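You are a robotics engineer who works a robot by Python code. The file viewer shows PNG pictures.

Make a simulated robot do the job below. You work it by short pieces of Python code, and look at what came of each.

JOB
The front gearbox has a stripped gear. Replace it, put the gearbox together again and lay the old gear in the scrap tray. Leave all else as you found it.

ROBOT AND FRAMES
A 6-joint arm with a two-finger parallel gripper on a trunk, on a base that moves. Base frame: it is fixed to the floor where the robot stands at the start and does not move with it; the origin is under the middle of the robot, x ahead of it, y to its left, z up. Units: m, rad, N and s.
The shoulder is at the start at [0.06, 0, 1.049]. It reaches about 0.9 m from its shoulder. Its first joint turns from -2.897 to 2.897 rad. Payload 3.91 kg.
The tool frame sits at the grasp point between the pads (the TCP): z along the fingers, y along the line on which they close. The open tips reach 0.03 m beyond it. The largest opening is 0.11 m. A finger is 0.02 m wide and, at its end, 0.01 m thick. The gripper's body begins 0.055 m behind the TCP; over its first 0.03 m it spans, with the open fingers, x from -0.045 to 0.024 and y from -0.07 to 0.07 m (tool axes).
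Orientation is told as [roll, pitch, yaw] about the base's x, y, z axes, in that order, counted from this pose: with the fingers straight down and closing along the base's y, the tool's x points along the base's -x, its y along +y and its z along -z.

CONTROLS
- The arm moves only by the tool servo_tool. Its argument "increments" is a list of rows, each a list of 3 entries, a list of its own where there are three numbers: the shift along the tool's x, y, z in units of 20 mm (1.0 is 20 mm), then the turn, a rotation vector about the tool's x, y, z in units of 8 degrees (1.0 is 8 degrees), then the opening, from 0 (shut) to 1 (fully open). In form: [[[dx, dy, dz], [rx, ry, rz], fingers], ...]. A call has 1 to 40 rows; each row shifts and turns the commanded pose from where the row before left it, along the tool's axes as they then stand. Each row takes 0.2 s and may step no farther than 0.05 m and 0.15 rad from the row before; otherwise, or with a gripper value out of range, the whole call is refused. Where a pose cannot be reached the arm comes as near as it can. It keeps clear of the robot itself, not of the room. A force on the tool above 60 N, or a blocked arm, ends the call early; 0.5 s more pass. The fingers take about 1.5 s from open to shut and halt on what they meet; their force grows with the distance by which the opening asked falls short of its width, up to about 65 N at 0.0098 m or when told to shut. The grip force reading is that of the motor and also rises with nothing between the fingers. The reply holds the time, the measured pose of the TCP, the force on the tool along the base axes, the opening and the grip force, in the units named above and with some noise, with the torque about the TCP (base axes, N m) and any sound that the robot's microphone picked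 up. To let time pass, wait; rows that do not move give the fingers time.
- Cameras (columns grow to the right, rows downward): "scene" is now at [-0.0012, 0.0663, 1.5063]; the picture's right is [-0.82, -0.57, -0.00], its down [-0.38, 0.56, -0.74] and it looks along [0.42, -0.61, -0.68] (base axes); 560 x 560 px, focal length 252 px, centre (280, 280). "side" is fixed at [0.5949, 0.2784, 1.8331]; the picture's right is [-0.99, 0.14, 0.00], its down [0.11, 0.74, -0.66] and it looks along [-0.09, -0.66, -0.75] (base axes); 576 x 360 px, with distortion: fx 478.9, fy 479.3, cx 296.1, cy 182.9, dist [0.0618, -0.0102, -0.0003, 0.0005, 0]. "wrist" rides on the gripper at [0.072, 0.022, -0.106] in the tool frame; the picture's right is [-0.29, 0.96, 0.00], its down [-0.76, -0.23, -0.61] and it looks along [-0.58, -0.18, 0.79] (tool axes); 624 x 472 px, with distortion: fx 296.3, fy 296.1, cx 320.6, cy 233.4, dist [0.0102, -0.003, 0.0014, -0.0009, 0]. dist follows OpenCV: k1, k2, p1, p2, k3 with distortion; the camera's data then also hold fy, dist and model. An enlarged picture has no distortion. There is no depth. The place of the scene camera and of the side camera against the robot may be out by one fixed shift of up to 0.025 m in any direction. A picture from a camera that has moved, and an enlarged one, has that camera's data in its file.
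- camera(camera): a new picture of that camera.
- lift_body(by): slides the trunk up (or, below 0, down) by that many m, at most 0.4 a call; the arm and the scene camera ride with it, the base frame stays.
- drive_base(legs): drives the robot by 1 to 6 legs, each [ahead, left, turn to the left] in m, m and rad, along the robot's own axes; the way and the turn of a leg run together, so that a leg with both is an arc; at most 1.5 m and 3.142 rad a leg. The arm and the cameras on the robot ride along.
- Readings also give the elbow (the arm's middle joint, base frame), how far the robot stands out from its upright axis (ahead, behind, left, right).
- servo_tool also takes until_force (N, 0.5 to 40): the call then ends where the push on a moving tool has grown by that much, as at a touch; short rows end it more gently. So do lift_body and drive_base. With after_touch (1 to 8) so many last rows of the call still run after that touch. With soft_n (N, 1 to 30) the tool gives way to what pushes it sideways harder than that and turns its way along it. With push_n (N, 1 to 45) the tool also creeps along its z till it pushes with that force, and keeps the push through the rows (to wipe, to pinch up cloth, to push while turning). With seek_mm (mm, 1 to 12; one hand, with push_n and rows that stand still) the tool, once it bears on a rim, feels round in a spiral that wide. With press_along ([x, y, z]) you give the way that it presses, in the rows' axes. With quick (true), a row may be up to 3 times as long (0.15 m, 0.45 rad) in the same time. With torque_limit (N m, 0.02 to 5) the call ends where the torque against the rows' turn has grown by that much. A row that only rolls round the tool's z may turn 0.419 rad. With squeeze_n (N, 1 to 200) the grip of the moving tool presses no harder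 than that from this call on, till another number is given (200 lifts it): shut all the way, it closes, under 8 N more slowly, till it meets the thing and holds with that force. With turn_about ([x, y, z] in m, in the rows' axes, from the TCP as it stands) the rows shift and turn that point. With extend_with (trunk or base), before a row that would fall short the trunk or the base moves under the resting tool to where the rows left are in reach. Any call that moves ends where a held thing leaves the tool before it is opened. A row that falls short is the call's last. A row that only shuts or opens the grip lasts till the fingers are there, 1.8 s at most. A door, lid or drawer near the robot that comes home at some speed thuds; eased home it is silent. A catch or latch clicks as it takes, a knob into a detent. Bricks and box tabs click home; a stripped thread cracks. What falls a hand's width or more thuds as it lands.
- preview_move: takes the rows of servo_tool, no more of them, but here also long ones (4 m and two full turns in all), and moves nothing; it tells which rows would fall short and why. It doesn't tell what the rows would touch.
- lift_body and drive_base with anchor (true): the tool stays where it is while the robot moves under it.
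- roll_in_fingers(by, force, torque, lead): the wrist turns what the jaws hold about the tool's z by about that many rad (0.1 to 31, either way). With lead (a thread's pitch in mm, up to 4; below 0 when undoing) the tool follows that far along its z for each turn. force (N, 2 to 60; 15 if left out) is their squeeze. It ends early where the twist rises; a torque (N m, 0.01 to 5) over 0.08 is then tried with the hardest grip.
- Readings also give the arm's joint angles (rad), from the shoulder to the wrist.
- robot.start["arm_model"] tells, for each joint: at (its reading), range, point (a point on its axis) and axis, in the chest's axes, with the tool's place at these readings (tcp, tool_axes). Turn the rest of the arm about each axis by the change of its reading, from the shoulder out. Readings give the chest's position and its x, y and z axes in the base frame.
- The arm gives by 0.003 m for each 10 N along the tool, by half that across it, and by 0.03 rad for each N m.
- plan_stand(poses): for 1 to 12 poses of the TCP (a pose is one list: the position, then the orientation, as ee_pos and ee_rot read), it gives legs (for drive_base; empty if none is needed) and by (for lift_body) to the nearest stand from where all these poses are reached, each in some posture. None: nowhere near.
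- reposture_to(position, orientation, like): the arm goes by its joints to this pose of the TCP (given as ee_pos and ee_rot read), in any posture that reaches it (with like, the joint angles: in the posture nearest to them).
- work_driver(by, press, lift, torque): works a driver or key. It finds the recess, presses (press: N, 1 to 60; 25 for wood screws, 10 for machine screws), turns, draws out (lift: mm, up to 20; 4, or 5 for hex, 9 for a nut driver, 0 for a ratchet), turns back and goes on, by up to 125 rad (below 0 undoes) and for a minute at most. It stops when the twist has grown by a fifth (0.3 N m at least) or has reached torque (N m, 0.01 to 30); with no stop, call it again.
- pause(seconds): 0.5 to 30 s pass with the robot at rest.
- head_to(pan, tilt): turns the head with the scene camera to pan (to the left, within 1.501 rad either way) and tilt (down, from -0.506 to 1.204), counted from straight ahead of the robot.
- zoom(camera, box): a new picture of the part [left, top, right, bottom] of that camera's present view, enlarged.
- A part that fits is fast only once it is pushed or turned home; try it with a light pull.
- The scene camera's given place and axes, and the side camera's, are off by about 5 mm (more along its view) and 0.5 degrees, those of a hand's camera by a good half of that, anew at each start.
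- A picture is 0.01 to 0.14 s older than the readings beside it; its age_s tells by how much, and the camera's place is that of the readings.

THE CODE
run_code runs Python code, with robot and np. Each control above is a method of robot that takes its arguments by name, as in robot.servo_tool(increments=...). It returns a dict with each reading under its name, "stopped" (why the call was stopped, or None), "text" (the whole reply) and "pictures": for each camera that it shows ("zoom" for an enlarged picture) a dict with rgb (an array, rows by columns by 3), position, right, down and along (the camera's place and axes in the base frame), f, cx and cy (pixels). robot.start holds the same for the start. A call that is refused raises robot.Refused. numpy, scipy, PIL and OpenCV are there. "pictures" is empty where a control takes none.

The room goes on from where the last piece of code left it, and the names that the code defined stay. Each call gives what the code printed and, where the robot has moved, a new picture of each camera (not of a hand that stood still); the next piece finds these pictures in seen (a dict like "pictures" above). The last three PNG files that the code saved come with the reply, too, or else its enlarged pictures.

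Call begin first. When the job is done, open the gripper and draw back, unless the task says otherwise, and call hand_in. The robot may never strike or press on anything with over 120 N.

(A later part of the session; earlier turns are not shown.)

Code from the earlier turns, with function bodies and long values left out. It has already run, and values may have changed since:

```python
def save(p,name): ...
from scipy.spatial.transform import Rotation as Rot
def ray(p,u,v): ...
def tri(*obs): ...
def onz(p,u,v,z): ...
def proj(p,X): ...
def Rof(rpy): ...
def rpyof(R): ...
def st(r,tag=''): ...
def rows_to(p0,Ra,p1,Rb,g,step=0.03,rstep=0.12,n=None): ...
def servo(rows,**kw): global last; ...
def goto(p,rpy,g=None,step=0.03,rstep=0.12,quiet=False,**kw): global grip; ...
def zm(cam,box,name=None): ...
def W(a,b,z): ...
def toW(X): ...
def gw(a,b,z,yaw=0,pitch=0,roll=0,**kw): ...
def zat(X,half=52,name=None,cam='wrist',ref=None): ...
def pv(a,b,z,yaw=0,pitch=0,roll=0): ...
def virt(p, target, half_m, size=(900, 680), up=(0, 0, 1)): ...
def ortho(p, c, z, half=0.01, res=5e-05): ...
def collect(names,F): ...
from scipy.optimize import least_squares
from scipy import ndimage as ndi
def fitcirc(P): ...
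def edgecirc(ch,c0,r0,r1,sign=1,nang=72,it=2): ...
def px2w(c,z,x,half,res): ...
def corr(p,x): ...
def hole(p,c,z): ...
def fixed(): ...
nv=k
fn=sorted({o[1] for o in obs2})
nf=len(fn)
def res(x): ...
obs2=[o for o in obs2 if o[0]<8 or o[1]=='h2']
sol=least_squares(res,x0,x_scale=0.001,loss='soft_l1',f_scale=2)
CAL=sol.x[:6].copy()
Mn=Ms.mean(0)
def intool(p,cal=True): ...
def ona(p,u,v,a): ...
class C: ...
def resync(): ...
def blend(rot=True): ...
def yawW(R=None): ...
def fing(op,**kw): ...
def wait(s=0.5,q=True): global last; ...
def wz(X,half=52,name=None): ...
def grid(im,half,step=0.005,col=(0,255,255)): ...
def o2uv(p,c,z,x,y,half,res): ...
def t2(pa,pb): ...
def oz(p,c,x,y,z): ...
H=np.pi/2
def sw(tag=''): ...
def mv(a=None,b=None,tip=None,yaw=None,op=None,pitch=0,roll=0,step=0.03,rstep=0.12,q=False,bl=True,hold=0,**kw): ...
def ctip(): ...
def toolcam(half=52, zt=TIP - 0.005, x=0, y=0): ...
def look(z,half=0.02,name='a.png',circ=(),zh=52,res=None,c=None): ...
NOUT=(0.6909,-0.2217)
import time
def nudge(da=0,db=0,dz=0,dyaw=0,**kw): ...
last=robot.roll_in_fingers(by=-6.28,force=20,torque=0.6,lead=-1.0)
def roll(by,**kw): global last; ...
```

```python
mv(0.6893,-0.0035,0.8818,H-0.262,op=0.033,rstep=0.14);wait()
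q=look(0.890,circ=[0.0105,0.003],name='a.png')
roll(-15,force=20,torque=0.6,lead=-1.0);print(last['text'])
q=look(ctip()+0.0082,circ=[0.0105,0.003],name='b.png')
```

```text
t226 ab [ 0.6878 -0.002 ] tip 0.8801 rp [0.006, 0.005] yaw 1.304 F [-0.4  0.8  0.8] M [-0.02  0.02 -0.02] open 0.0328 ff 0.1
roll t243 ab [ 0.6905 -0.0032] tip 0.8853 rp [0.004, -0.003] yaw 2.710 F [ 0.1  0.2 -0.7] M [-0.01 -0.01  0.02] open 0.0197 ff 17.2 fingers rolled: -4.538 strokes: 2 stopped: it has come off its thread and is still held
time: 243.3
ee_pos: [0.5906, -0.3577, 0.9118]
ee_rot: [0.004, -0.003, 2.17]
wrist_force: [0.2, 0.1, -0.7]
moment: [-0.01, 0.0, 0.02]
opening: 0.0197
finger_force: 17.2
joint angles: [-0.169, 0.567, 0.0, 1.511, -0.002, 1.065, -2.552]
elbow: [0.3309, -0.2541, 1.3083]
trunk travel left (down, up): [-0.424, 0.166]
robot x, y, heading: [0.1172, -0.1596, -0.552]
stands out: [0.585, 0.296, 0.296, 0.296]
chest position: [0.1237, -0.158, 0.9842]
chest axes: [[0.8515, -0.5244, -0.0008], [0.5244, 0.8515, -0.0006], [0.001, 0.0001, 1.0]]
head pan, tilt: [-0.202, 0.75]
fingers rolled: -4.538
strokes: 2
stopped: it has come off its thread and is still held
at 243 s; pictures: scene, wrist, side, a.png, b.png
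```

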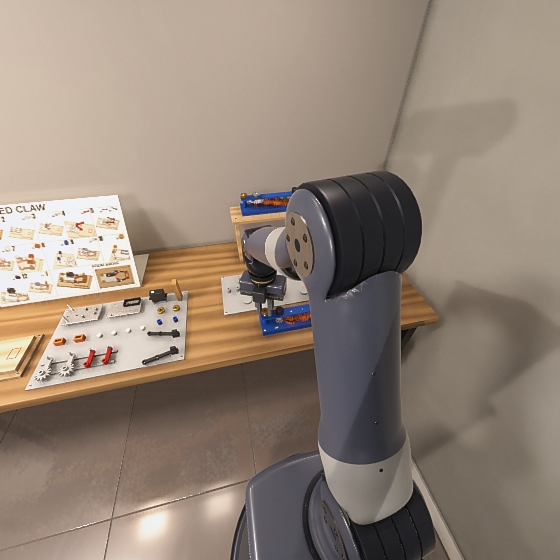

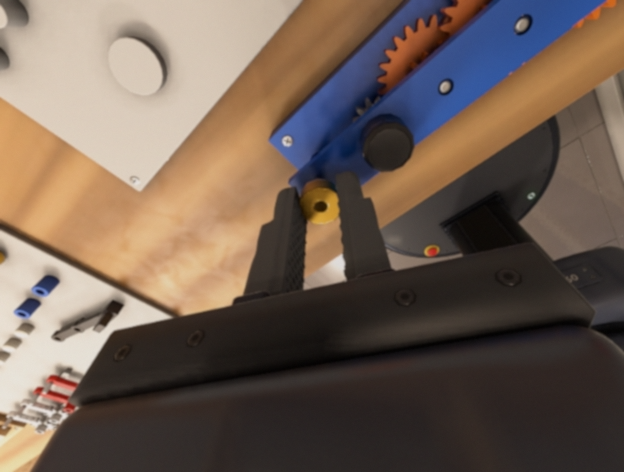

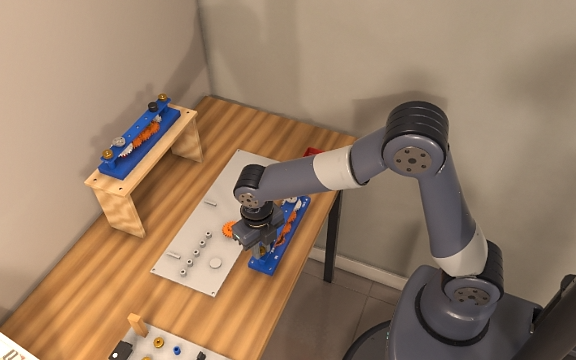

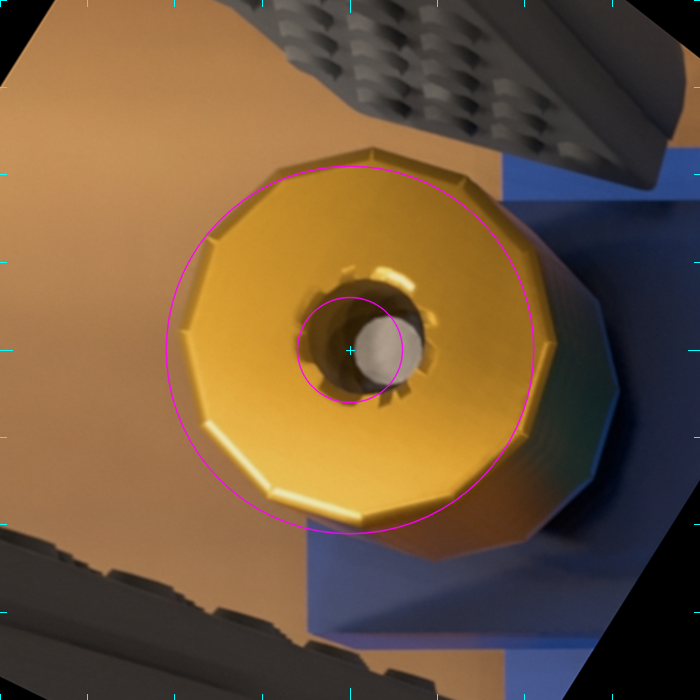

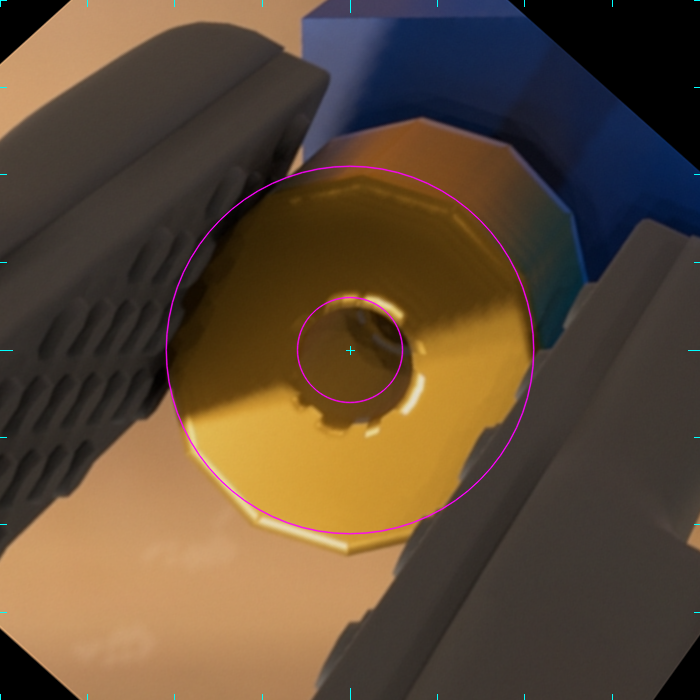

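```python
C.g=0
r=mv(tip=0.897,step=0.003,until_force=6,squeeze_n=20)
assert not r['stopped']
mv(tip=0.915)
mv(0.862,-0.30,0.915,H);
q=look(ctip()+0.009,circ=[0.0105,0.003],name='a.png')
MAT=0.8296
def setdown(zexp,f=2.5,pre=0.005,**kw):
    mv(tip=zexp+pre,q=True);wait()
    r=mv(tip=zexp-0.004,step=0.001,until_force=f,**kw);return r
r=setdown(MAT+0.002)
q=look(ctip()+0.009,circ=[0.0105,0.003],name='b.png')
```

```text
t244 ab [ 0.69  -0.003] tip 0.8982 rp [0.004, -0.003] yaw 2.710 F [ 0.1 -0.1 -0.4] M [ 0.03  0.02 -0.01] open 0.0197 ff 17.7
 t245 ab [ 0.6903 -0.0027] tip 0.9157 rp [0.004, -0.003] yaw 2.710 F [-0.3 -0.8 -0.4] M [-0.02 -0.   -0.02] open 0.0197 ff 17.3
 t248 ab [ 0.8617 -0.2998] tip 0.9150 rp [-0.005, -0.004] yaw 1.570 F [-0.3 -0.4 -0.1] M [-0.01 -0.02  0.03] open 0.0197 ff 17.8
 t253 ab [ 0.8616 -0.2985] tip 0.8308 rp [-0.005, -0.004] yaw 1.570 F [ 0.2 -0.3  0.4] M [-0.01 -0.01 -0.01] open 0.0197 ff 16.8 stopped in row 10: touch
at 253 s; pictures: scene, wrist, side, a.png, b.png
```

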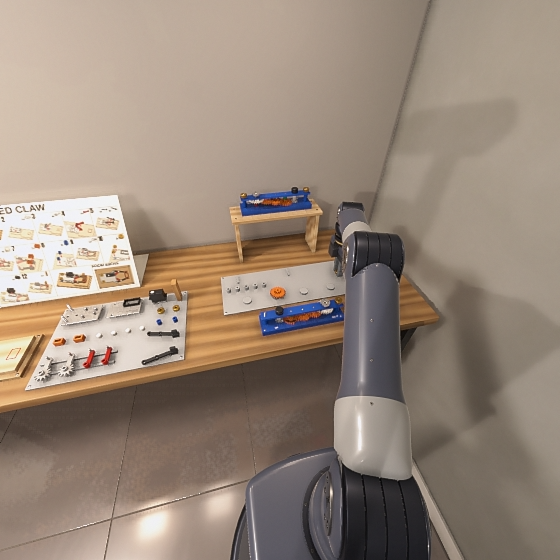

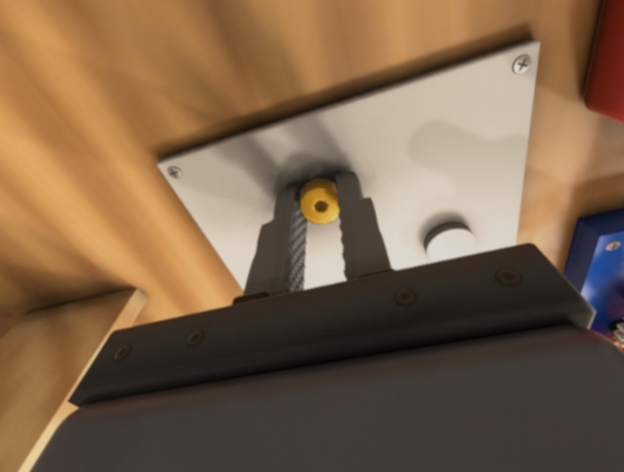

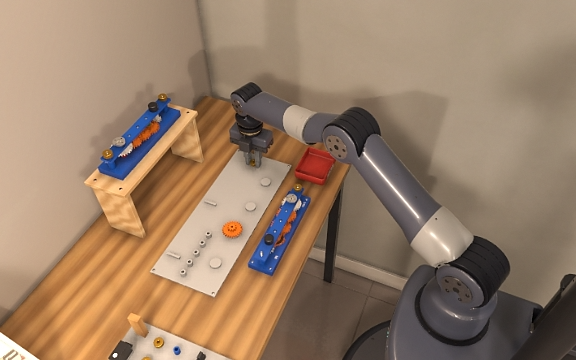

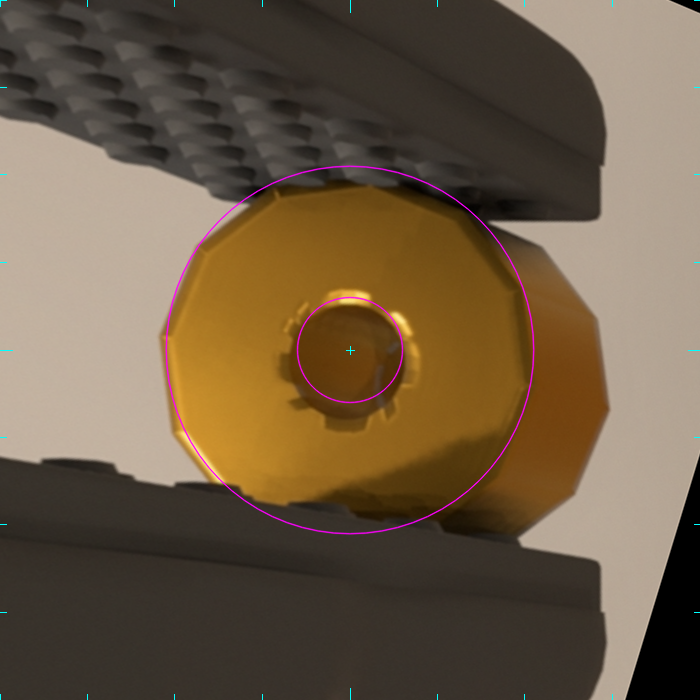

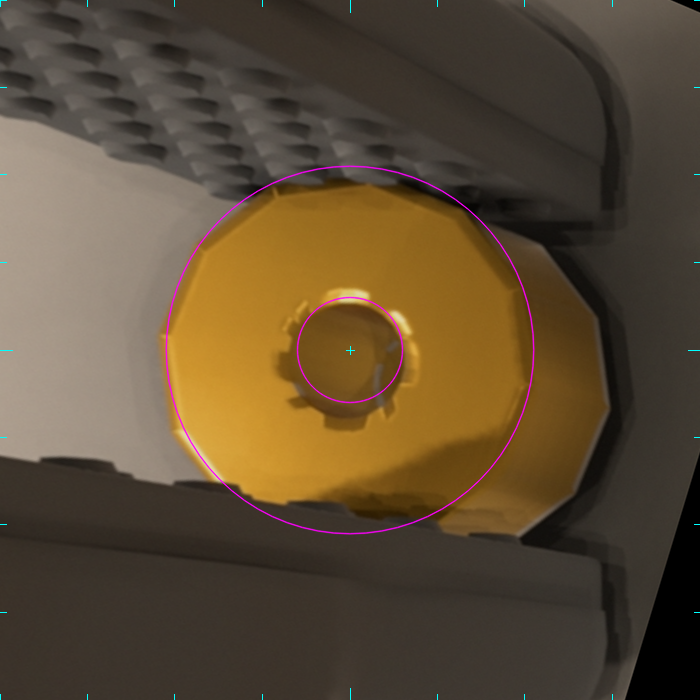

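```python
CAL[3:6]+=np.array([Mn[3:6],Mn[6:9],Mn[9:12]])@np.array([0,-0.00055,0])
fing(0.032)
P={}
P['nutIN']=toW(C.p)[:2]
mv(tip=0.86,step=0.015);
q=look(MAT+0.010,circ=[0.0105,0.003],name='a.png')
mv(tip=0.915)
mv(*NOUT,0.905,H-0.262,op=0.032)
mv(tip=0.890);wait()
q=look(0.886,circ=[0.0105,0.003],name='b.png');print(toW(C.p))
```

```text
fing t254 ab [ 0.8615 -0.2983] tip 0.8309 rp [-0.002, -0.004] yaw 1.573 F [0.2 0.5 0.4] M [-0.01  0.02  0.  ] open 0.0316 ff 0.1 mean force: [-0.38, -0.03, -0.02]
 t255 ab [ 0.8626 -0.2992] tip 0.8593 rp [0.001, 0.004] yaw 1.573 F [-0.  -0.1 -0.6] M [0.   0.04 0.01] open 0.0316 ff 0.1
 t256 ab [ 0.8619 -0.2992] tip 0.9165 rp [0.001, 0.004] yaw 1.573 F [ 0.6 -0.1 -0.3] M [-0.01  0.03  0.02] open 0.0316 ff 0.0
 t258 ab [ 0.6898 -0.2236] tip 0.9042 rp [0.002, 0.004] yaw 1.309 F [ 1.  -0.5 -0.2] M [0.02 0.01 0.01] open 0.0316 ff 0.0
 t258 ab [ 0.6901 -0.2223] tip 0.8894 rp [0.002, 0.005] yaw 1.309 F [ 0.7  0.9 -0.6] M [-0.04 -0.01 -0.02] open 0.0316 ff 0.1
[ 0.6905 -0.2222  0.9164]
at 259 s; pictures: scene, wrist, side, a.png, b.png
```

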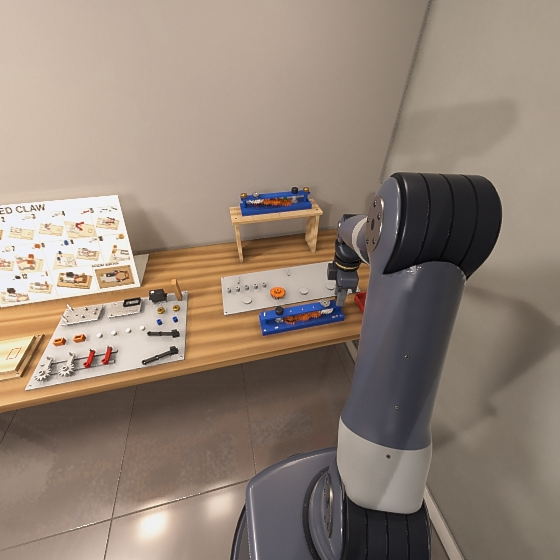

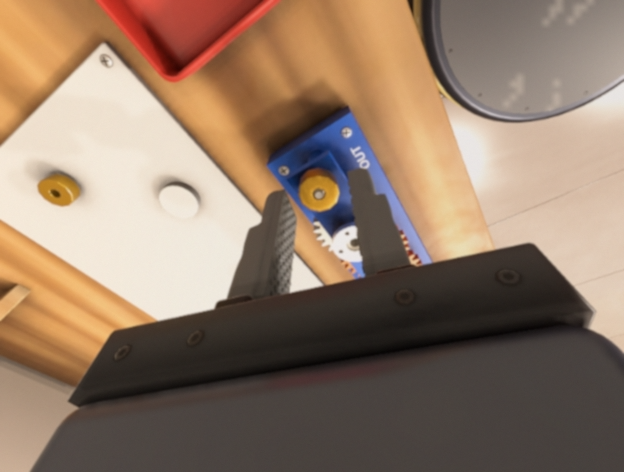

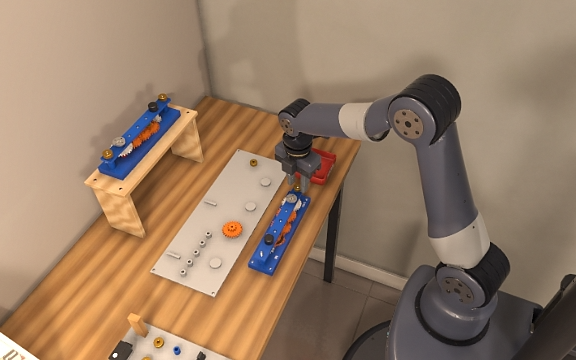

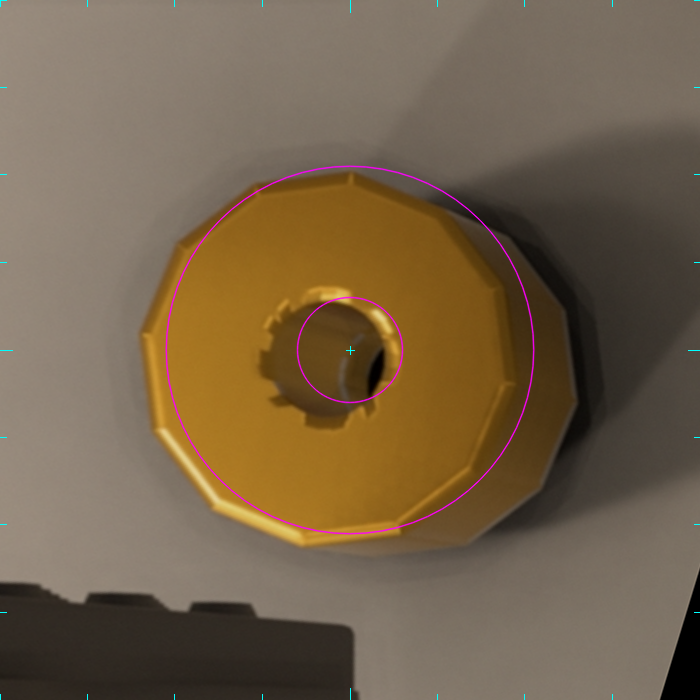

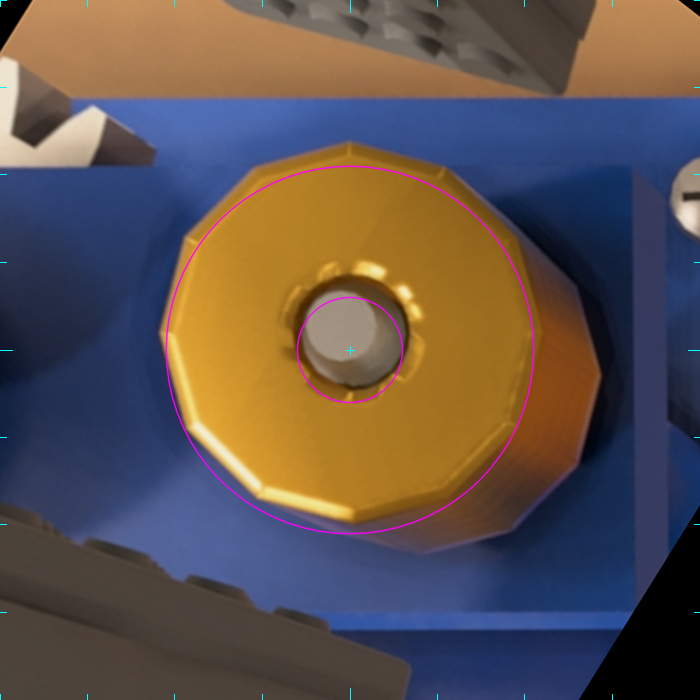

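```python
NOUT=(0.6912,-0.2220)
mv(tip=0.90)
SH=[(0.6899,-0.0451),(0.6901,-0.0788),(0.6903,-0.1125),(0.6905,-0.1462),(0.6907,-0.1799)]
mv(*SH[4],0.90,H,op=0.038)
mv(tip=0.8795,step=0.004,until_force=4);wait()
q=look(0.8875,circ=[0.0135,0.003],name='a.png');print(toW(C.p))
```

```text
t260 ab [ 0.6903 -0.223 ] tip 0.8999 rp [0.002, 0.005] yaw 1.309 F [-0.2  0.2 -0.2] M [ 0.01  0.02 -0.02] open 0.0316 ff 0.0
 t261 ab [ 0.6899 -0.1818] tip 0.9012 rp [0.002, 0.0] yaw 1.568 F [ 1.2 -0.6  0.4] M [ 0.04 -0.06  0.01] open 0.0377 ff 0.2
 t262 ab [ 0.6907 -0.1813] tip 0.8790 rp [0.002, -0.002] yaw 1.568 F [ 0.2 -0.5  0.6] M [-0.03 -0.04  0.01] open 0.0377 ff 0.0
[ 0.6906 -0.1804  0.9059]
at 263 s; pictures: scene, wrist, side, a.png
```

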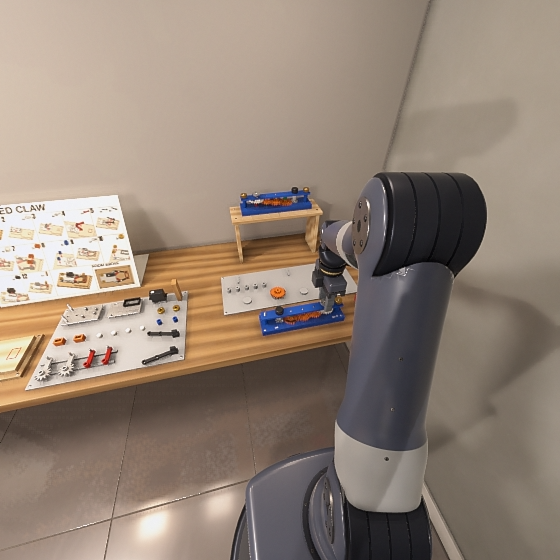

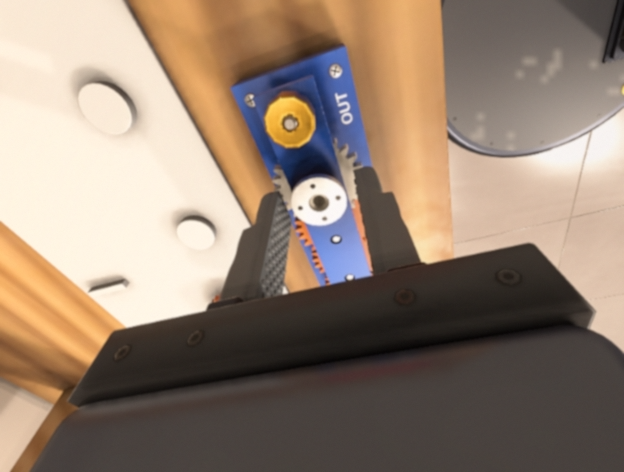

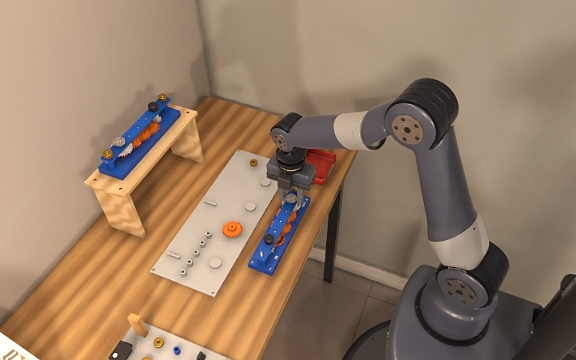

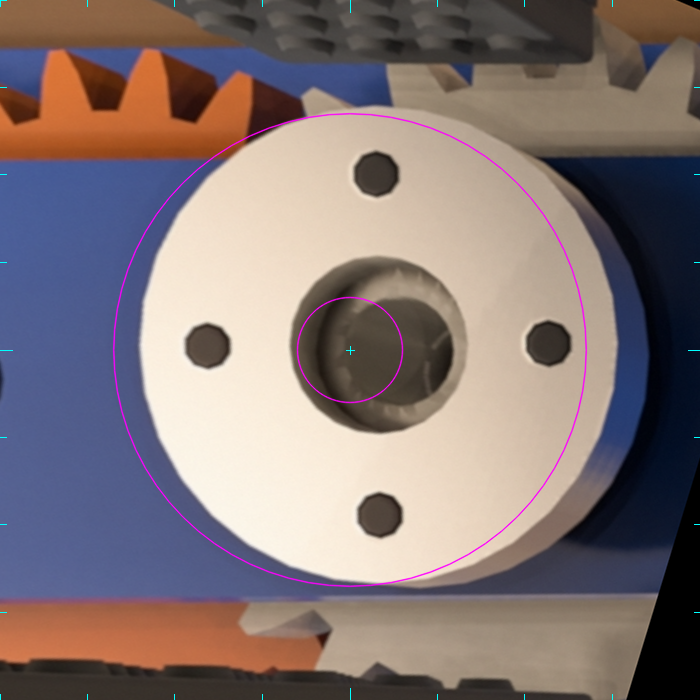

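```python
def tcam(X,half=52):
    Xt=C.R.T@(W(*X)-C.p);return toolcam(half,Xt[2],Xt[0],Xt[1])
for k in (2,3):
    q=tcam((*SH[k],0.876));print(k,hole(q,SH[k],0.876),SH[k])
q=look(0.886,circ=[0.0105,0.003],name=None);q=tcam((*NOUT,0.886));save(grid(ortho(q,NOUT,0.886,0.02,0.02/350),0.02),'a.png')
for i in range(3): wait(0.5,False)
```

```text
2 [ 0.6907 -0.1111  0.876 ] (0.6903, -0.1125)
3 [ 0.6907 -0.1484  0.876 ] (0.6905, -0.1462)
wait t264 ab [ 0.6908 -0.1813] tip 0.8794 rp [0.002, -0.002] yaw 1.568 F [-0.4  0.  -0.4] M [ 0.02 -0.02  0.04] open 0.0377 ff 0.1 mean force: [0.08, -0.11, -0.11]
wait t264 ab [ 0.6908 -0.1813] tip 0.8793 rp [0.002, -0.002] yaw 1.568 F [-0.3  0.9 -0.2] M [ 0.    0.01 -0.01] open 0.0377 ff 0.0 mean force: [0.27, 0.16, -0.29]
wait t264 ab [ 0.6908 -0.1813] tip 0.8793 rp [0.002, -0.002] yaw 1.568 F [-0.1 -1.   0. ] M [ 0.01 -0.    0.01] open 0.0377 ff 0.1 mean force: [0.39, -0.06, -0.2]
at 264 s; pictures: scene, wrist, side, a.png
```

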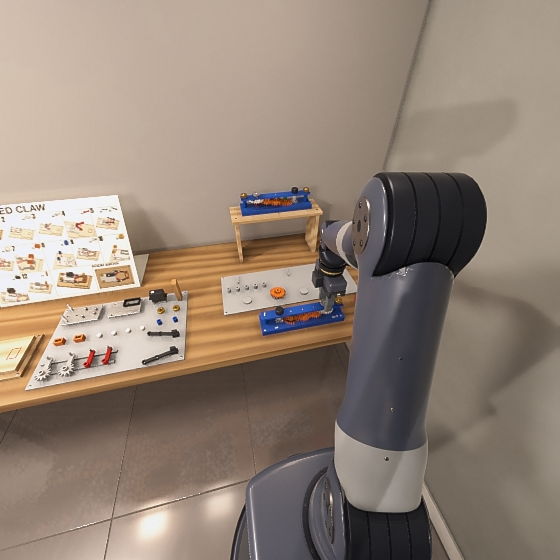

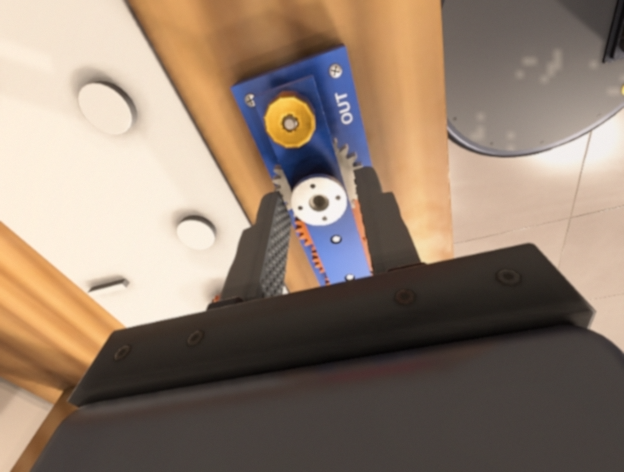

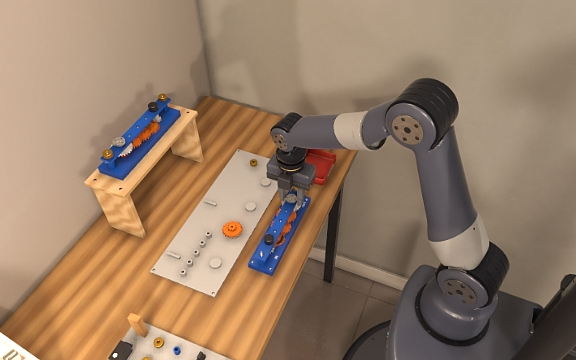

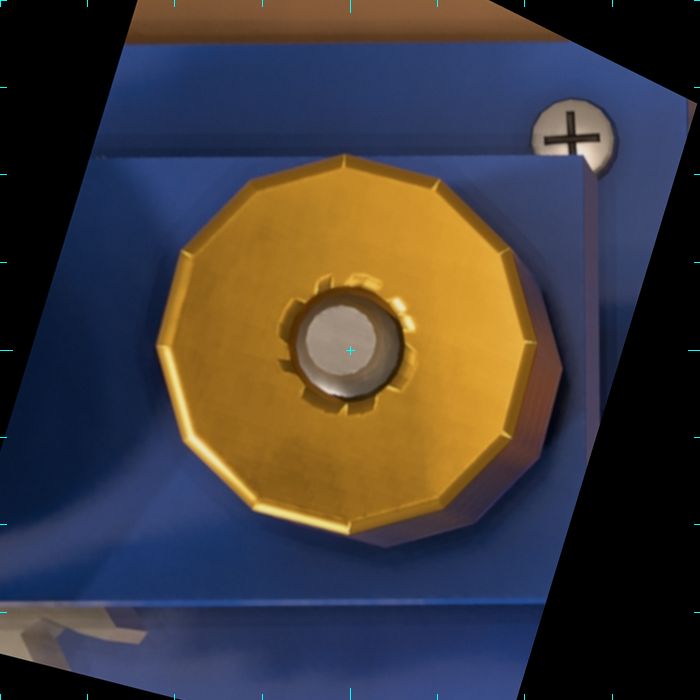

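```python
mv(tip=0.90,op=0.08)
V2=[]
def flholes(p,c,z):
    im=ortho(p,c,z,0.014,0.00005).astype(float).mean(2);out={}
    for j,(du,dv) in enumerate([(0,-1),(1,0),(0,1),(-1,0)]):
        cx,cy=280+du*195,280+dv*195
        sub=ndi.gaussian_filter(im,8)[cy-50:cy+50,cx-50:cx+50];yy,xx=np.unravel_index(sub.argmin(),sub.shape)
        x,e=edgecirc(im,(cx-50+xx,cy-50+yy),12,36,1)
        if e<0.5 and 1.15<x[2]*.05<1.45: out['f%d'%j]=px2w(c,z,x,0.014,0.00005)
    return out
def hole2(p,c,z):
    im=ortho(p,c,z,0.006,0.00005).astype(float)
    m=ndi.gaussian_filter(im[...,0]-im[...,2],2)>-15
    if m.sum()<500 or m.sum()>20000: return None
    cy,cx=ndi.center_of_mass(m)
    x,e=edgecirc(im[...,2]-im[...,0],(cx,cy),55,85,1)
    return px2w(c,z,x,0.006,0.00005) if e<0.8 and 3.3<x[2]*.05<3.6 else None
G={'h1':(0.6901,-0.0786,0.874),'h2':(0.6903,-0.1126,0.874),'h3':(0.6905,-0.1468,0.874),'fl':(0.6907,-0.1809,0.8853)}
obs3=list(obs2);k=nv;cents={}
for (b_,t_,y_) in [(-0.15,0.90,H),(-0.12,0.90,H),(-0.09,0.90,H),(-0.06,0.90,H),(-0.06,0.96,H),(-0.11,0.97,H),(-0.16,0.96,H),(-0.2,0.95,H),(-0.13,0.90,0),(-0.11,0.90,0),(-0.09,0.90,-H),(-0.12,0.90,-H),(-0.15,0.90,-H),(-0.18,0.90,-H),(-0.15,0.96,-H),(-0.09,0.96,-H)]:
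    mv(0.6903,b_,t_,y_,q=True);wait(0.7);ref=robot.camera(camera='wrist')['pictures']['wrist'];got=[]
    for n,X in G.items():
        u,v=proj(ref,W(*X))[0]
        if not(25<u<600 and 25<v<270): continue
        z_=zat(W(*X),52,ref=ref);zc_=corr(z_,CAL)
        D=flholes(zc_,X,X[2]) if n=='fl' else {n:hole2(zc_,X,X[2])}
        for nn,Xw in D.items():
            if Xw is not None: obs3.append((k,nn,z_,proj(zc_,W(*Xw))[0]));got.append((nn,(Xw[:2]*1000).round(1).tolist()))
    cents[k]=np.array(last['ee_pos']);print(b_,t_,round(y_,1),got);k+=1
mv(0.6903,-0.15,0.92,0,q=True);mv(yaw=H)
nv3=k
def res3(x):
    out=[];V=x[6+3*nf:].reshape(nv3,6)
    for i,n,p,uv in obs3:
        k=6+3*fn.index(n);q=corr(p,x)
        Rv=Rot.from_rotvec(V[i,3:]).as_matrix();c=cents.get(i,W(0.68,-0.1,0.95))
        q['position']=c+Rv@(q['position']-c)+V[i,:3]
        for kk in ['right','down','along']: q[kk]=Rv@q[kk]
        out+=list((proj(q,W(*x[k:k+3]))[0]-uv)*0.17/p['f']/0.00004)
    return np.r_[out,x[:3]/0.004,x[3:6]/0.0025,V[:,:3].ravel()/0.0005,V[:,3:].ravel()/0.001]
x0=np.r_[sol.x[:6+3*nf],np.zeros(6*nv3)]
sol3=least_squares(res3,x0,x_scale=0.001,loss='soft_l1',f_scale=2,max_nfev=12);print(sol3.x[:6],np.std(sol3.fun))
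sd=np.sqrt(np.diag(np.linalg.inv(sol3.jac.T@sol3.jac)));print('sd',sd[:6])
for j,n in enumerate(fn):print(n,sol3.x[6+3*j:9+3*j],sd[6+3*j:9+3*j])
print((sol3.x[6+3*nf:].reshape(nv3,6)*1000).round(1))
save(ref,'a.png')
```

```text
t265 ab [ 0.6909 -0.1807] tip 0.9000 rp [0.004, 0.0] yaw 1.568 F [ 0.2 -0.2  0.5] M [0.01 0.03 0.02] open 0.0793 ff 0.0
-0.15 0.9 1.6 [('h1', [691.5, -79.2]), ('h2', [691.6, -112.9]), ('h3', [691.8, -146.5]), ('f0', [701.6, -180.1]), ('f1', [691.9, -189.9]), ('f2', [682.0, -180.2]), ('f3', [691.8, -170.4])]
-0.12 0.9 1.6 [('h1', [691.3, -78.2]), ('h2', [691.4, -112.4]), ('h3', [691.6, -146.4]), ('f0', [701.7, -180.6]), ('f1', [691.9, -190.6]), ('f2', [681.9, -180.7]), ('f3', [691.7, -170.7])]
-0.09 0.9 1.6 [('h1', [691.0, -77.3]), ('h2', [691.2, -111.6]), ('h3', [691.5, -145.8])]
-0.06 0.9 1.6 [('h1', [691.1, -77.3])]
-0.06 0.96 1.6 [('h1', [691.9, -77.6])]
-0.11 0.97 1.6 [('h1', [691.8, -78.8]), ('h2', [692.0, -112.8]), ('f0', [702.3, -180.9]), ('f1', [692.4, -190.9]), ('f2', [682.4, -181.0]), ('f3', [692.3, -171.0])]
-0.16 0.96 1.6 [('h1', [690.2, -77.9]), ('h2', [690.4, -111.9]), ('h3', [690.5, -146.0]), ('f0', [700.6, -180.0]), ('f1', [690.7, -189.9]), ('f2', [680.8, -180.1]), ('f3', [690.7, -170.1])]
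-0.2 0.95 1.6 [('h1', [691.0, -79.4]), ('h2', [691.2, -113.5]), ('h3', [691.3, -147.6]), ('f0', [701.4, -181.6]), ('f1', [691.5, -191.5]), ('f2', [681.6, -181.6]), ('f3', [691.4, -171.7])]
-0.13 0.9 0 [('h2', [691.4, -114.1]), ('h3', [691.6, -148.1]), ('f1', [691.9, -192.1]), ('f2', [682.0, -182.2]), ('f3', [691.8, -172.2])]
-0.11 0.9 0 [('h1', [691.2, -79.5]), ('h2', [691.4, -113.6]), ('h3', [691.6, -147.8]), ('f0', [701.9, -182.2]), ('f1', [691.9, -192.2]), ('f2', [681.9, -182.2])]
-0.09 0.9 -1.6 [('h1', [689.6, -78.5]), ('h2', [689.9, -112.5]), ('h3', [690.1, -146.6])]
-0.12 0.9 -1.6 [('h2', [689.4, -114.3]), ('h3', [689.6, -148.2]), ('f0', [699.7, -182.0]), ('f1', [689.9, -191.9]), ('f2', [679.9, -182.1]), ('f3', [689.7, -172.2])]
-0.15 0.9 -1.6 [('h2', [690.6, -113.6]), ('h3', [690.8, -147.7]), ('f0', [700.9, -182.0]), ('f1', [691.0, -192.1]), ('f2', [681.0, -182.2]), ('f3', [690.9, -172.1])]
-0.18 0.9 -1.6 []
-0.15 0.96 -1.6 [('h2', [690.5, -113.0]), ('h3', [690.8, -146.9]), ('f0', [701.0, -181.0]), ('f1', [691.2, -191.0]), ('f2', [681.2, -181.2]), ('f3', [691.0, -171.1])]
-0.09 0.96 -1.6 [('h1', [690.0, -79.0]), ('h2', [690.2, -113.1]), ('h3', [690.3, -147.2]), ('f0', [700.5, -181.3]), ('f1', [690.6, -191.4]), ('f2', [680.6, -181.5]), ('f3', [690.5, -171.5])]
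 t300 ab [ 0.6905 -0.1504] tip 0.9187 rp [0.003, -0.001] yaw 1.572 F [0.9 0.2 0.1] M [-0.03 -0.03  0.03] open 0.0793 ff 0.0
[ 0.0023  0.0035  0.0024 -0.0006 -0.0014 -0.002 ] 2.1199256229265293
sd [0.0011 0.002  0.0025 0.0003 0.0017 0.0022]
f0 [ 0.7008 -0.1804  0.8872] [0.0003 0.0003 0.0028]
f1 [ 0.691  -0.1903  0.8872] [0.0003 0.0003 0.0028]
f2 [ 0.6811 -0.1805  0.8872] [0.0003 0.0003 0.0028]
f3 [ 0.6909 -0.1706  0.8871] [0.0002 0.0002 0.0028]
h1 [ 0.6903 -0.0788  0.8759] [0.0001 0.0002 0.0028]
h2 [ 0.6905 -0.1127  0.8759] [0.0001 0.0001 0.0028]
h3 [ 0.6907 -0.1465  0.8759] [0.0002 0.0002 0.0028]
[[ 0.4  0.3 -0.   0.  -0.1 -0. ]
 [-0.2  0.1 -0.   0.   0.  -0. ]
 [ 0.  -0.1 -0.2 -0.  -0.   0. ]
 [-0.3 -0.8 -0.1 -0.1  0.  -0. ]
 [ 0.3 -0.3 -0.3 -0.  -0.  -0. ]
 [ 0.1  0.2  0.2 -0.   0.  -0. ]
 [ 0.1  0.5 -0.1  0.  -0.  -0. ]
 [ 0.  -0.5  0.  -0.  -0.   0. ]
 [-0.   0.6 -0.2  0.   0.   0. ]
 [ 0.5 -0.2  0.2 -0.  -0.   0. ]
 [-0.3 -0.3  0.  -0.   0.  -0. ]
 [-0.2  0.4 -0.2  0.   0.  -0. ]
 [ 0.4 -0.   0.1 -0.  -0.   0. ]
 [-0.1 -0.6  0.2 -0.   0.  -0. ]
 [ 0.2 -0.1  0.1 -0.  -0.   0. ]
 [-0.2  0.2  0.7  0.1 -0.   0.1]
 [ 0.1  0.4  0.   0.   0.   0. ]
 [-0.1 -0.4 -0.3 -0.   0.  -0. ]
 [-0.3 -0.6 -0.2 -0.   0.   0. ]
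 [-0.6  0.  -0.1  0.   0.1 -0. ]
 [-0.3  0.9 -0.1  0.1  0.  -0. ]
 [ 0.8 -0.5  0.1 -0.1 -0.1  0. ]
 [ 1.1  1.4  1.   0.2 -0.1  0. ]
 [ 0.1  0.7  0.   0.  -0.  -0. ]
 [ 0.1  0.2 -0.4  0.  -0.   0. ]
 [-0.5 -0.7  0.6 -0.1  0.  -0. ]
 [ 0.6  0.3 -0.   0.  -0.   0. ]
 [-0.5  0.8 -0.3  0.1  0.   0. ]
 [-0.  -0.  -0.  -0.   0.  -0. ]
 [-0.7  0.4  0.1  0.   0.1 -0. ]
 [-0.4  0.  -0.1  0.   0.  -0. ]]
at 300 s; pictures: scene, wrist, side, a.png
```

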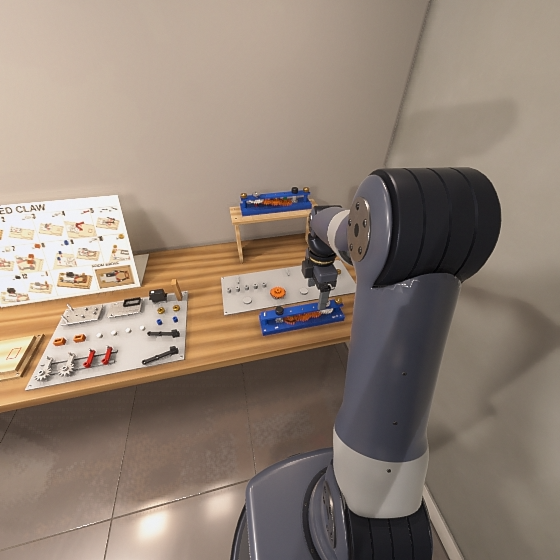

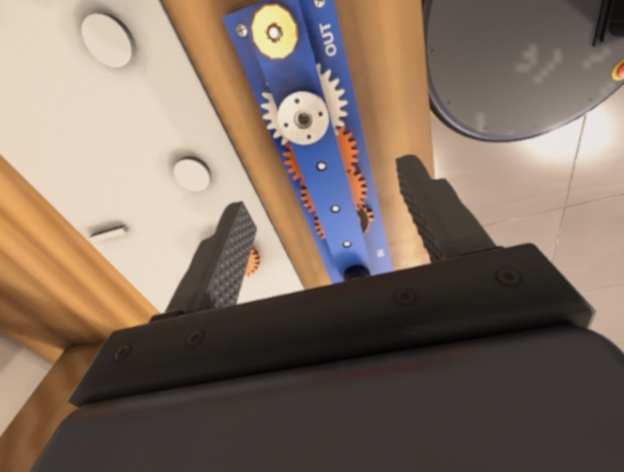

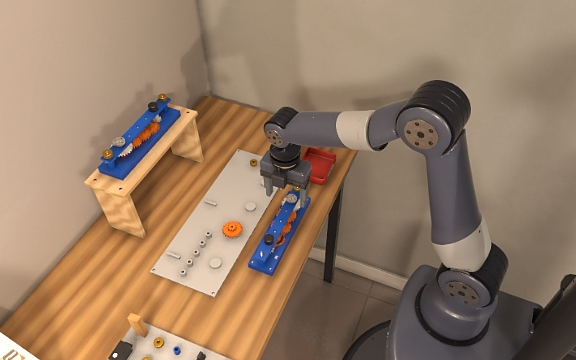

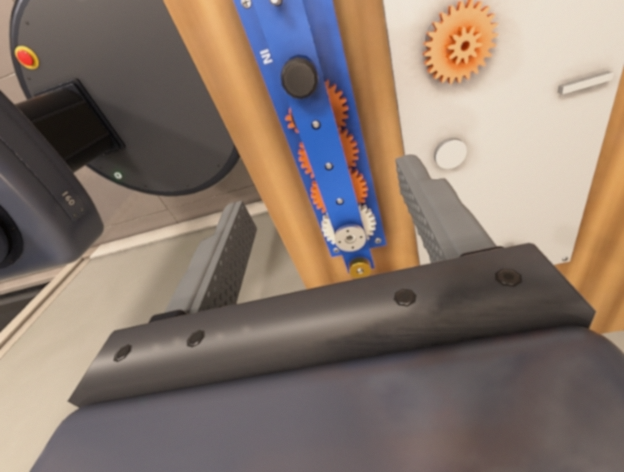

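```python
t0=time.time()
x=sol3.x.copy()
def jac(f,x,h=1e-6):
    r=f(x);return r,np.stack([(f(x+h*np.eye(len(x))[i])-r)/h for i in range(len(x))],1)
for it in range(3):
    r,J=jac(res3,x);w=np.ones(len(r))
    for kk in range(8):
        dx=np.linalg.lstsq(J*w[:,None],-r*w,rcond=None)[0];rr=r+J@dx;w=1/np.sqrt(1+(rr/2.5)**2)
    x=x+dx;print(it,np.std(res3(x)),x[:6],time.time()-t0)
for j,n in enumerate(fn):print(n,x[6+3*j:9+3*j])
V=(x[6+3*nf:].reshape(nv3,6)*1000).round(1);print(V.std(0),np.abs(V).max(0))
CAL3=x[:6].copy();print(intool(ref)['position'],corr(intool(ref,False),CAL3)['position'])
for c_ in (CAL,CAL3):
    q=corr(intool(ref,False),c_);print(proj(q,np.array([[0,0,0.018],[0,0,0.05]])))
```

```text
0 0.5582600870568543 [ 0.0032  0.0043  0.004  -0.0009 -0.0025 -0.002 ] 7.725077867507935
1 0.5569712325886236 [ 0.0032  0.0043  0.0039 -0.0009 -0.0025 -0.0019] 15.11136770248413
2 0.5569720836304576 [ 0.0032  0.0043  0.0039 -0.0009 -0.0025 -0.0019] 22.8025484085083
f0 [ 0.701  -0.1812  0.8843]
f1 [ 0.691  -0.1913  0.8843]
f2 [ 0.681  -0.1813  0.8843]
f3 [ 0.6909 -0.1713  0.8843]
h1 [ 0.6905 -0.0785  0.8729]
h2 [ 0.6906 -0.1128  0.8729]
h3 [ 0.6908 -0.147   0.8729]
[0.4866 0.4937 0.521  0.1718 0.1531 0.6426] [1.2 1.  1.8 0.4 0.5 2. ]
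[ 0.0745  0.0221 -0.1065] [ 0.0756  0.0227 -0.1064]
[[320.4481 205.9285]
 [320.2574 176.5705]]
[[319.6067 208.1984]
 [319.4499 178.648 ]]
at 300 s; pictures: none, as the robot has not moved
```

```python
CAL=CAL3.copy();TIP=0.03;MAT=0.826;BAR=0.8729
SH=[(0.6903,-0.0443),(0.6905,-0.0785),(0.6906,-0.1128),(0.6908,-0.1470),(0.6910,-0.1812)]
mv(*SH[4],0.895,H,op=0.038)
mv(tip=0.8765,step=0.004,until_force=4);wait()
q=look(0.8843,circ=[0.01,0.005],name='a.png');print(toW(C.p));print(flholes(q,SH[4],0.8843))
```

```text
t301 ab [ 0.6905 -0.1804] tip 0.8944 rp [0.001, -0.003] yaw 1.574 F [-0.1  0.1 -0.7] M [ 0.01 -0.02 -0.04] open 0.0646 ff 0.1
 t303 ab [ 0.6904 -0.1803] tip 0.8754 rp [0.003, -0.001] yaw 1.574 F [-0.1  0.1 -0.3] M [-0.01  0.02  0.  ] open 0.0403 ff 0.0
[ 0.6908 -0.1809  0.9063]
{'f0': array([ 0.7002, -0.1818,  0.8843]), 'f1': array([ 0.6902, -0.1918,  0.8843]), 'f2': array([ 0.6803, -0.1819,  0.8843]), 'f3': array([ 0.6902, -0.1719,  0.8843])}
at 303 s; pictures: scene, wrist, side, a.png
```

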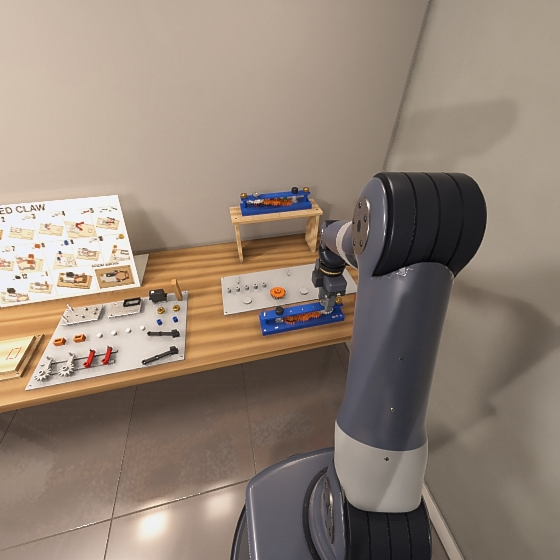

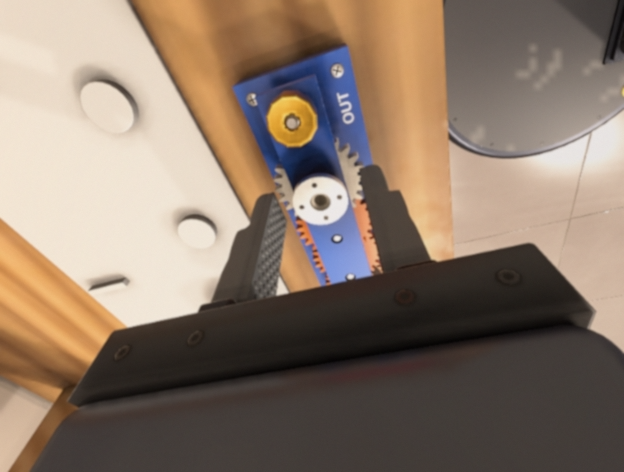

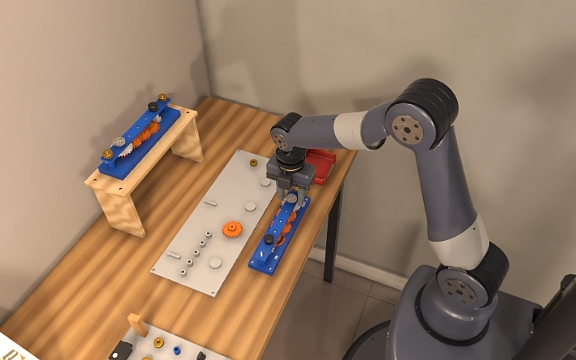

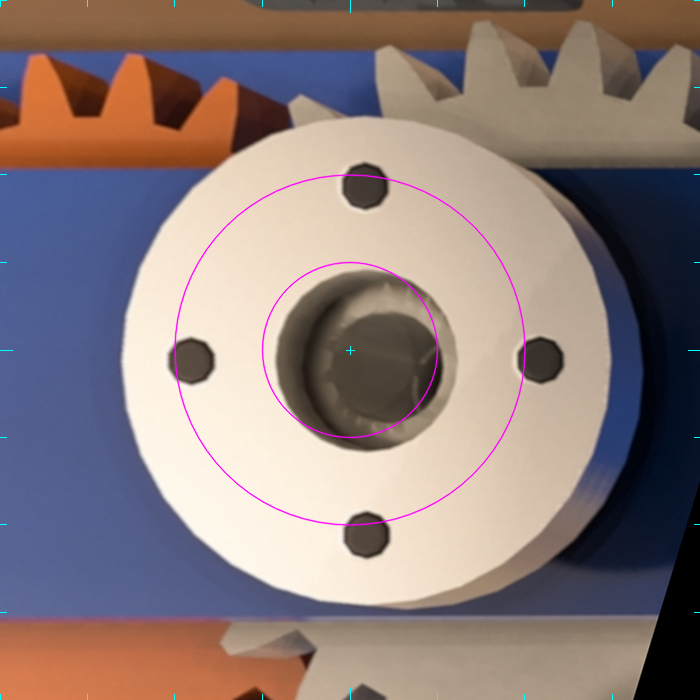

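```python
def close(f=15,q=False):
    C.g=0;r=servo([[[0,0,0],[0,0,0],0.0]]*4,squeeze_n=f);wait(0.5,q);return r
nudge(-0.0003,-0.0007)
close(20)
q=look(0.8843,circ=[0.01,0.005],name='a.png');print(flholes(q,SH[4],0.8843),toW(C.p))
r=nudge(dz=0.005,step=0.001,until_force=6);wait(0.5,False)
q=look(ctip()+0.008,circ=[0.01,0.005],name='b.png',half=0.03,zh=70)
```

```text
t304 ab [ 0.6903 -0.1827] tip 0.8751 rp [0.003, 0.002] yaw 1.572 F [0.7 0.4 0.3] M [-0.03  0.01  0.02] open 0.0381 ff 0.0
wait t306 ab [ 0.6911 -0.1823] tip 0.8761 rp [0.003, 0.004] yaw 1.572 F [ 1.3 -0.3  0.8] M [-0.02 -0.01  0.02] open 0.0271 ff 16.5 mean force: [0.19, -0.34, 1.59]
{'f0': array([ 0.6999, -0.1809,  0.8843]), 'f1': array([ 0.6899, -0.1909,  0.8843]), 'f2': array([ 0.6799, -0.181 ,  0.8843]), 'f3': array([ 0.6898, -0.171 ,  0.8843])} [ 0.6905 -0.1816  0.9063]
 t308 ab [ 0.6911 -0.1815] tip 0.8774 rp [0.003, 0.004] yaw 1.572 F [ 0.9 -1.9 -3.3] M [-0.04 -0.01 -0.02] open 0.0271 ff 16.5 stopped in row 6: touch
wait t309 ab [ 0.6911 -0.1815] tip 0.8774 rp [0.003, 0.004] yaw 1.572 F [-0.  -1.2 -1.9] M [-0.04 -0.05  0.01] open 0.0271 ff 17.0 mean force: [0.26, -1.75, -2.22]
at 309 s; pictures: scene, wrist, side, a.png, b.png
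```

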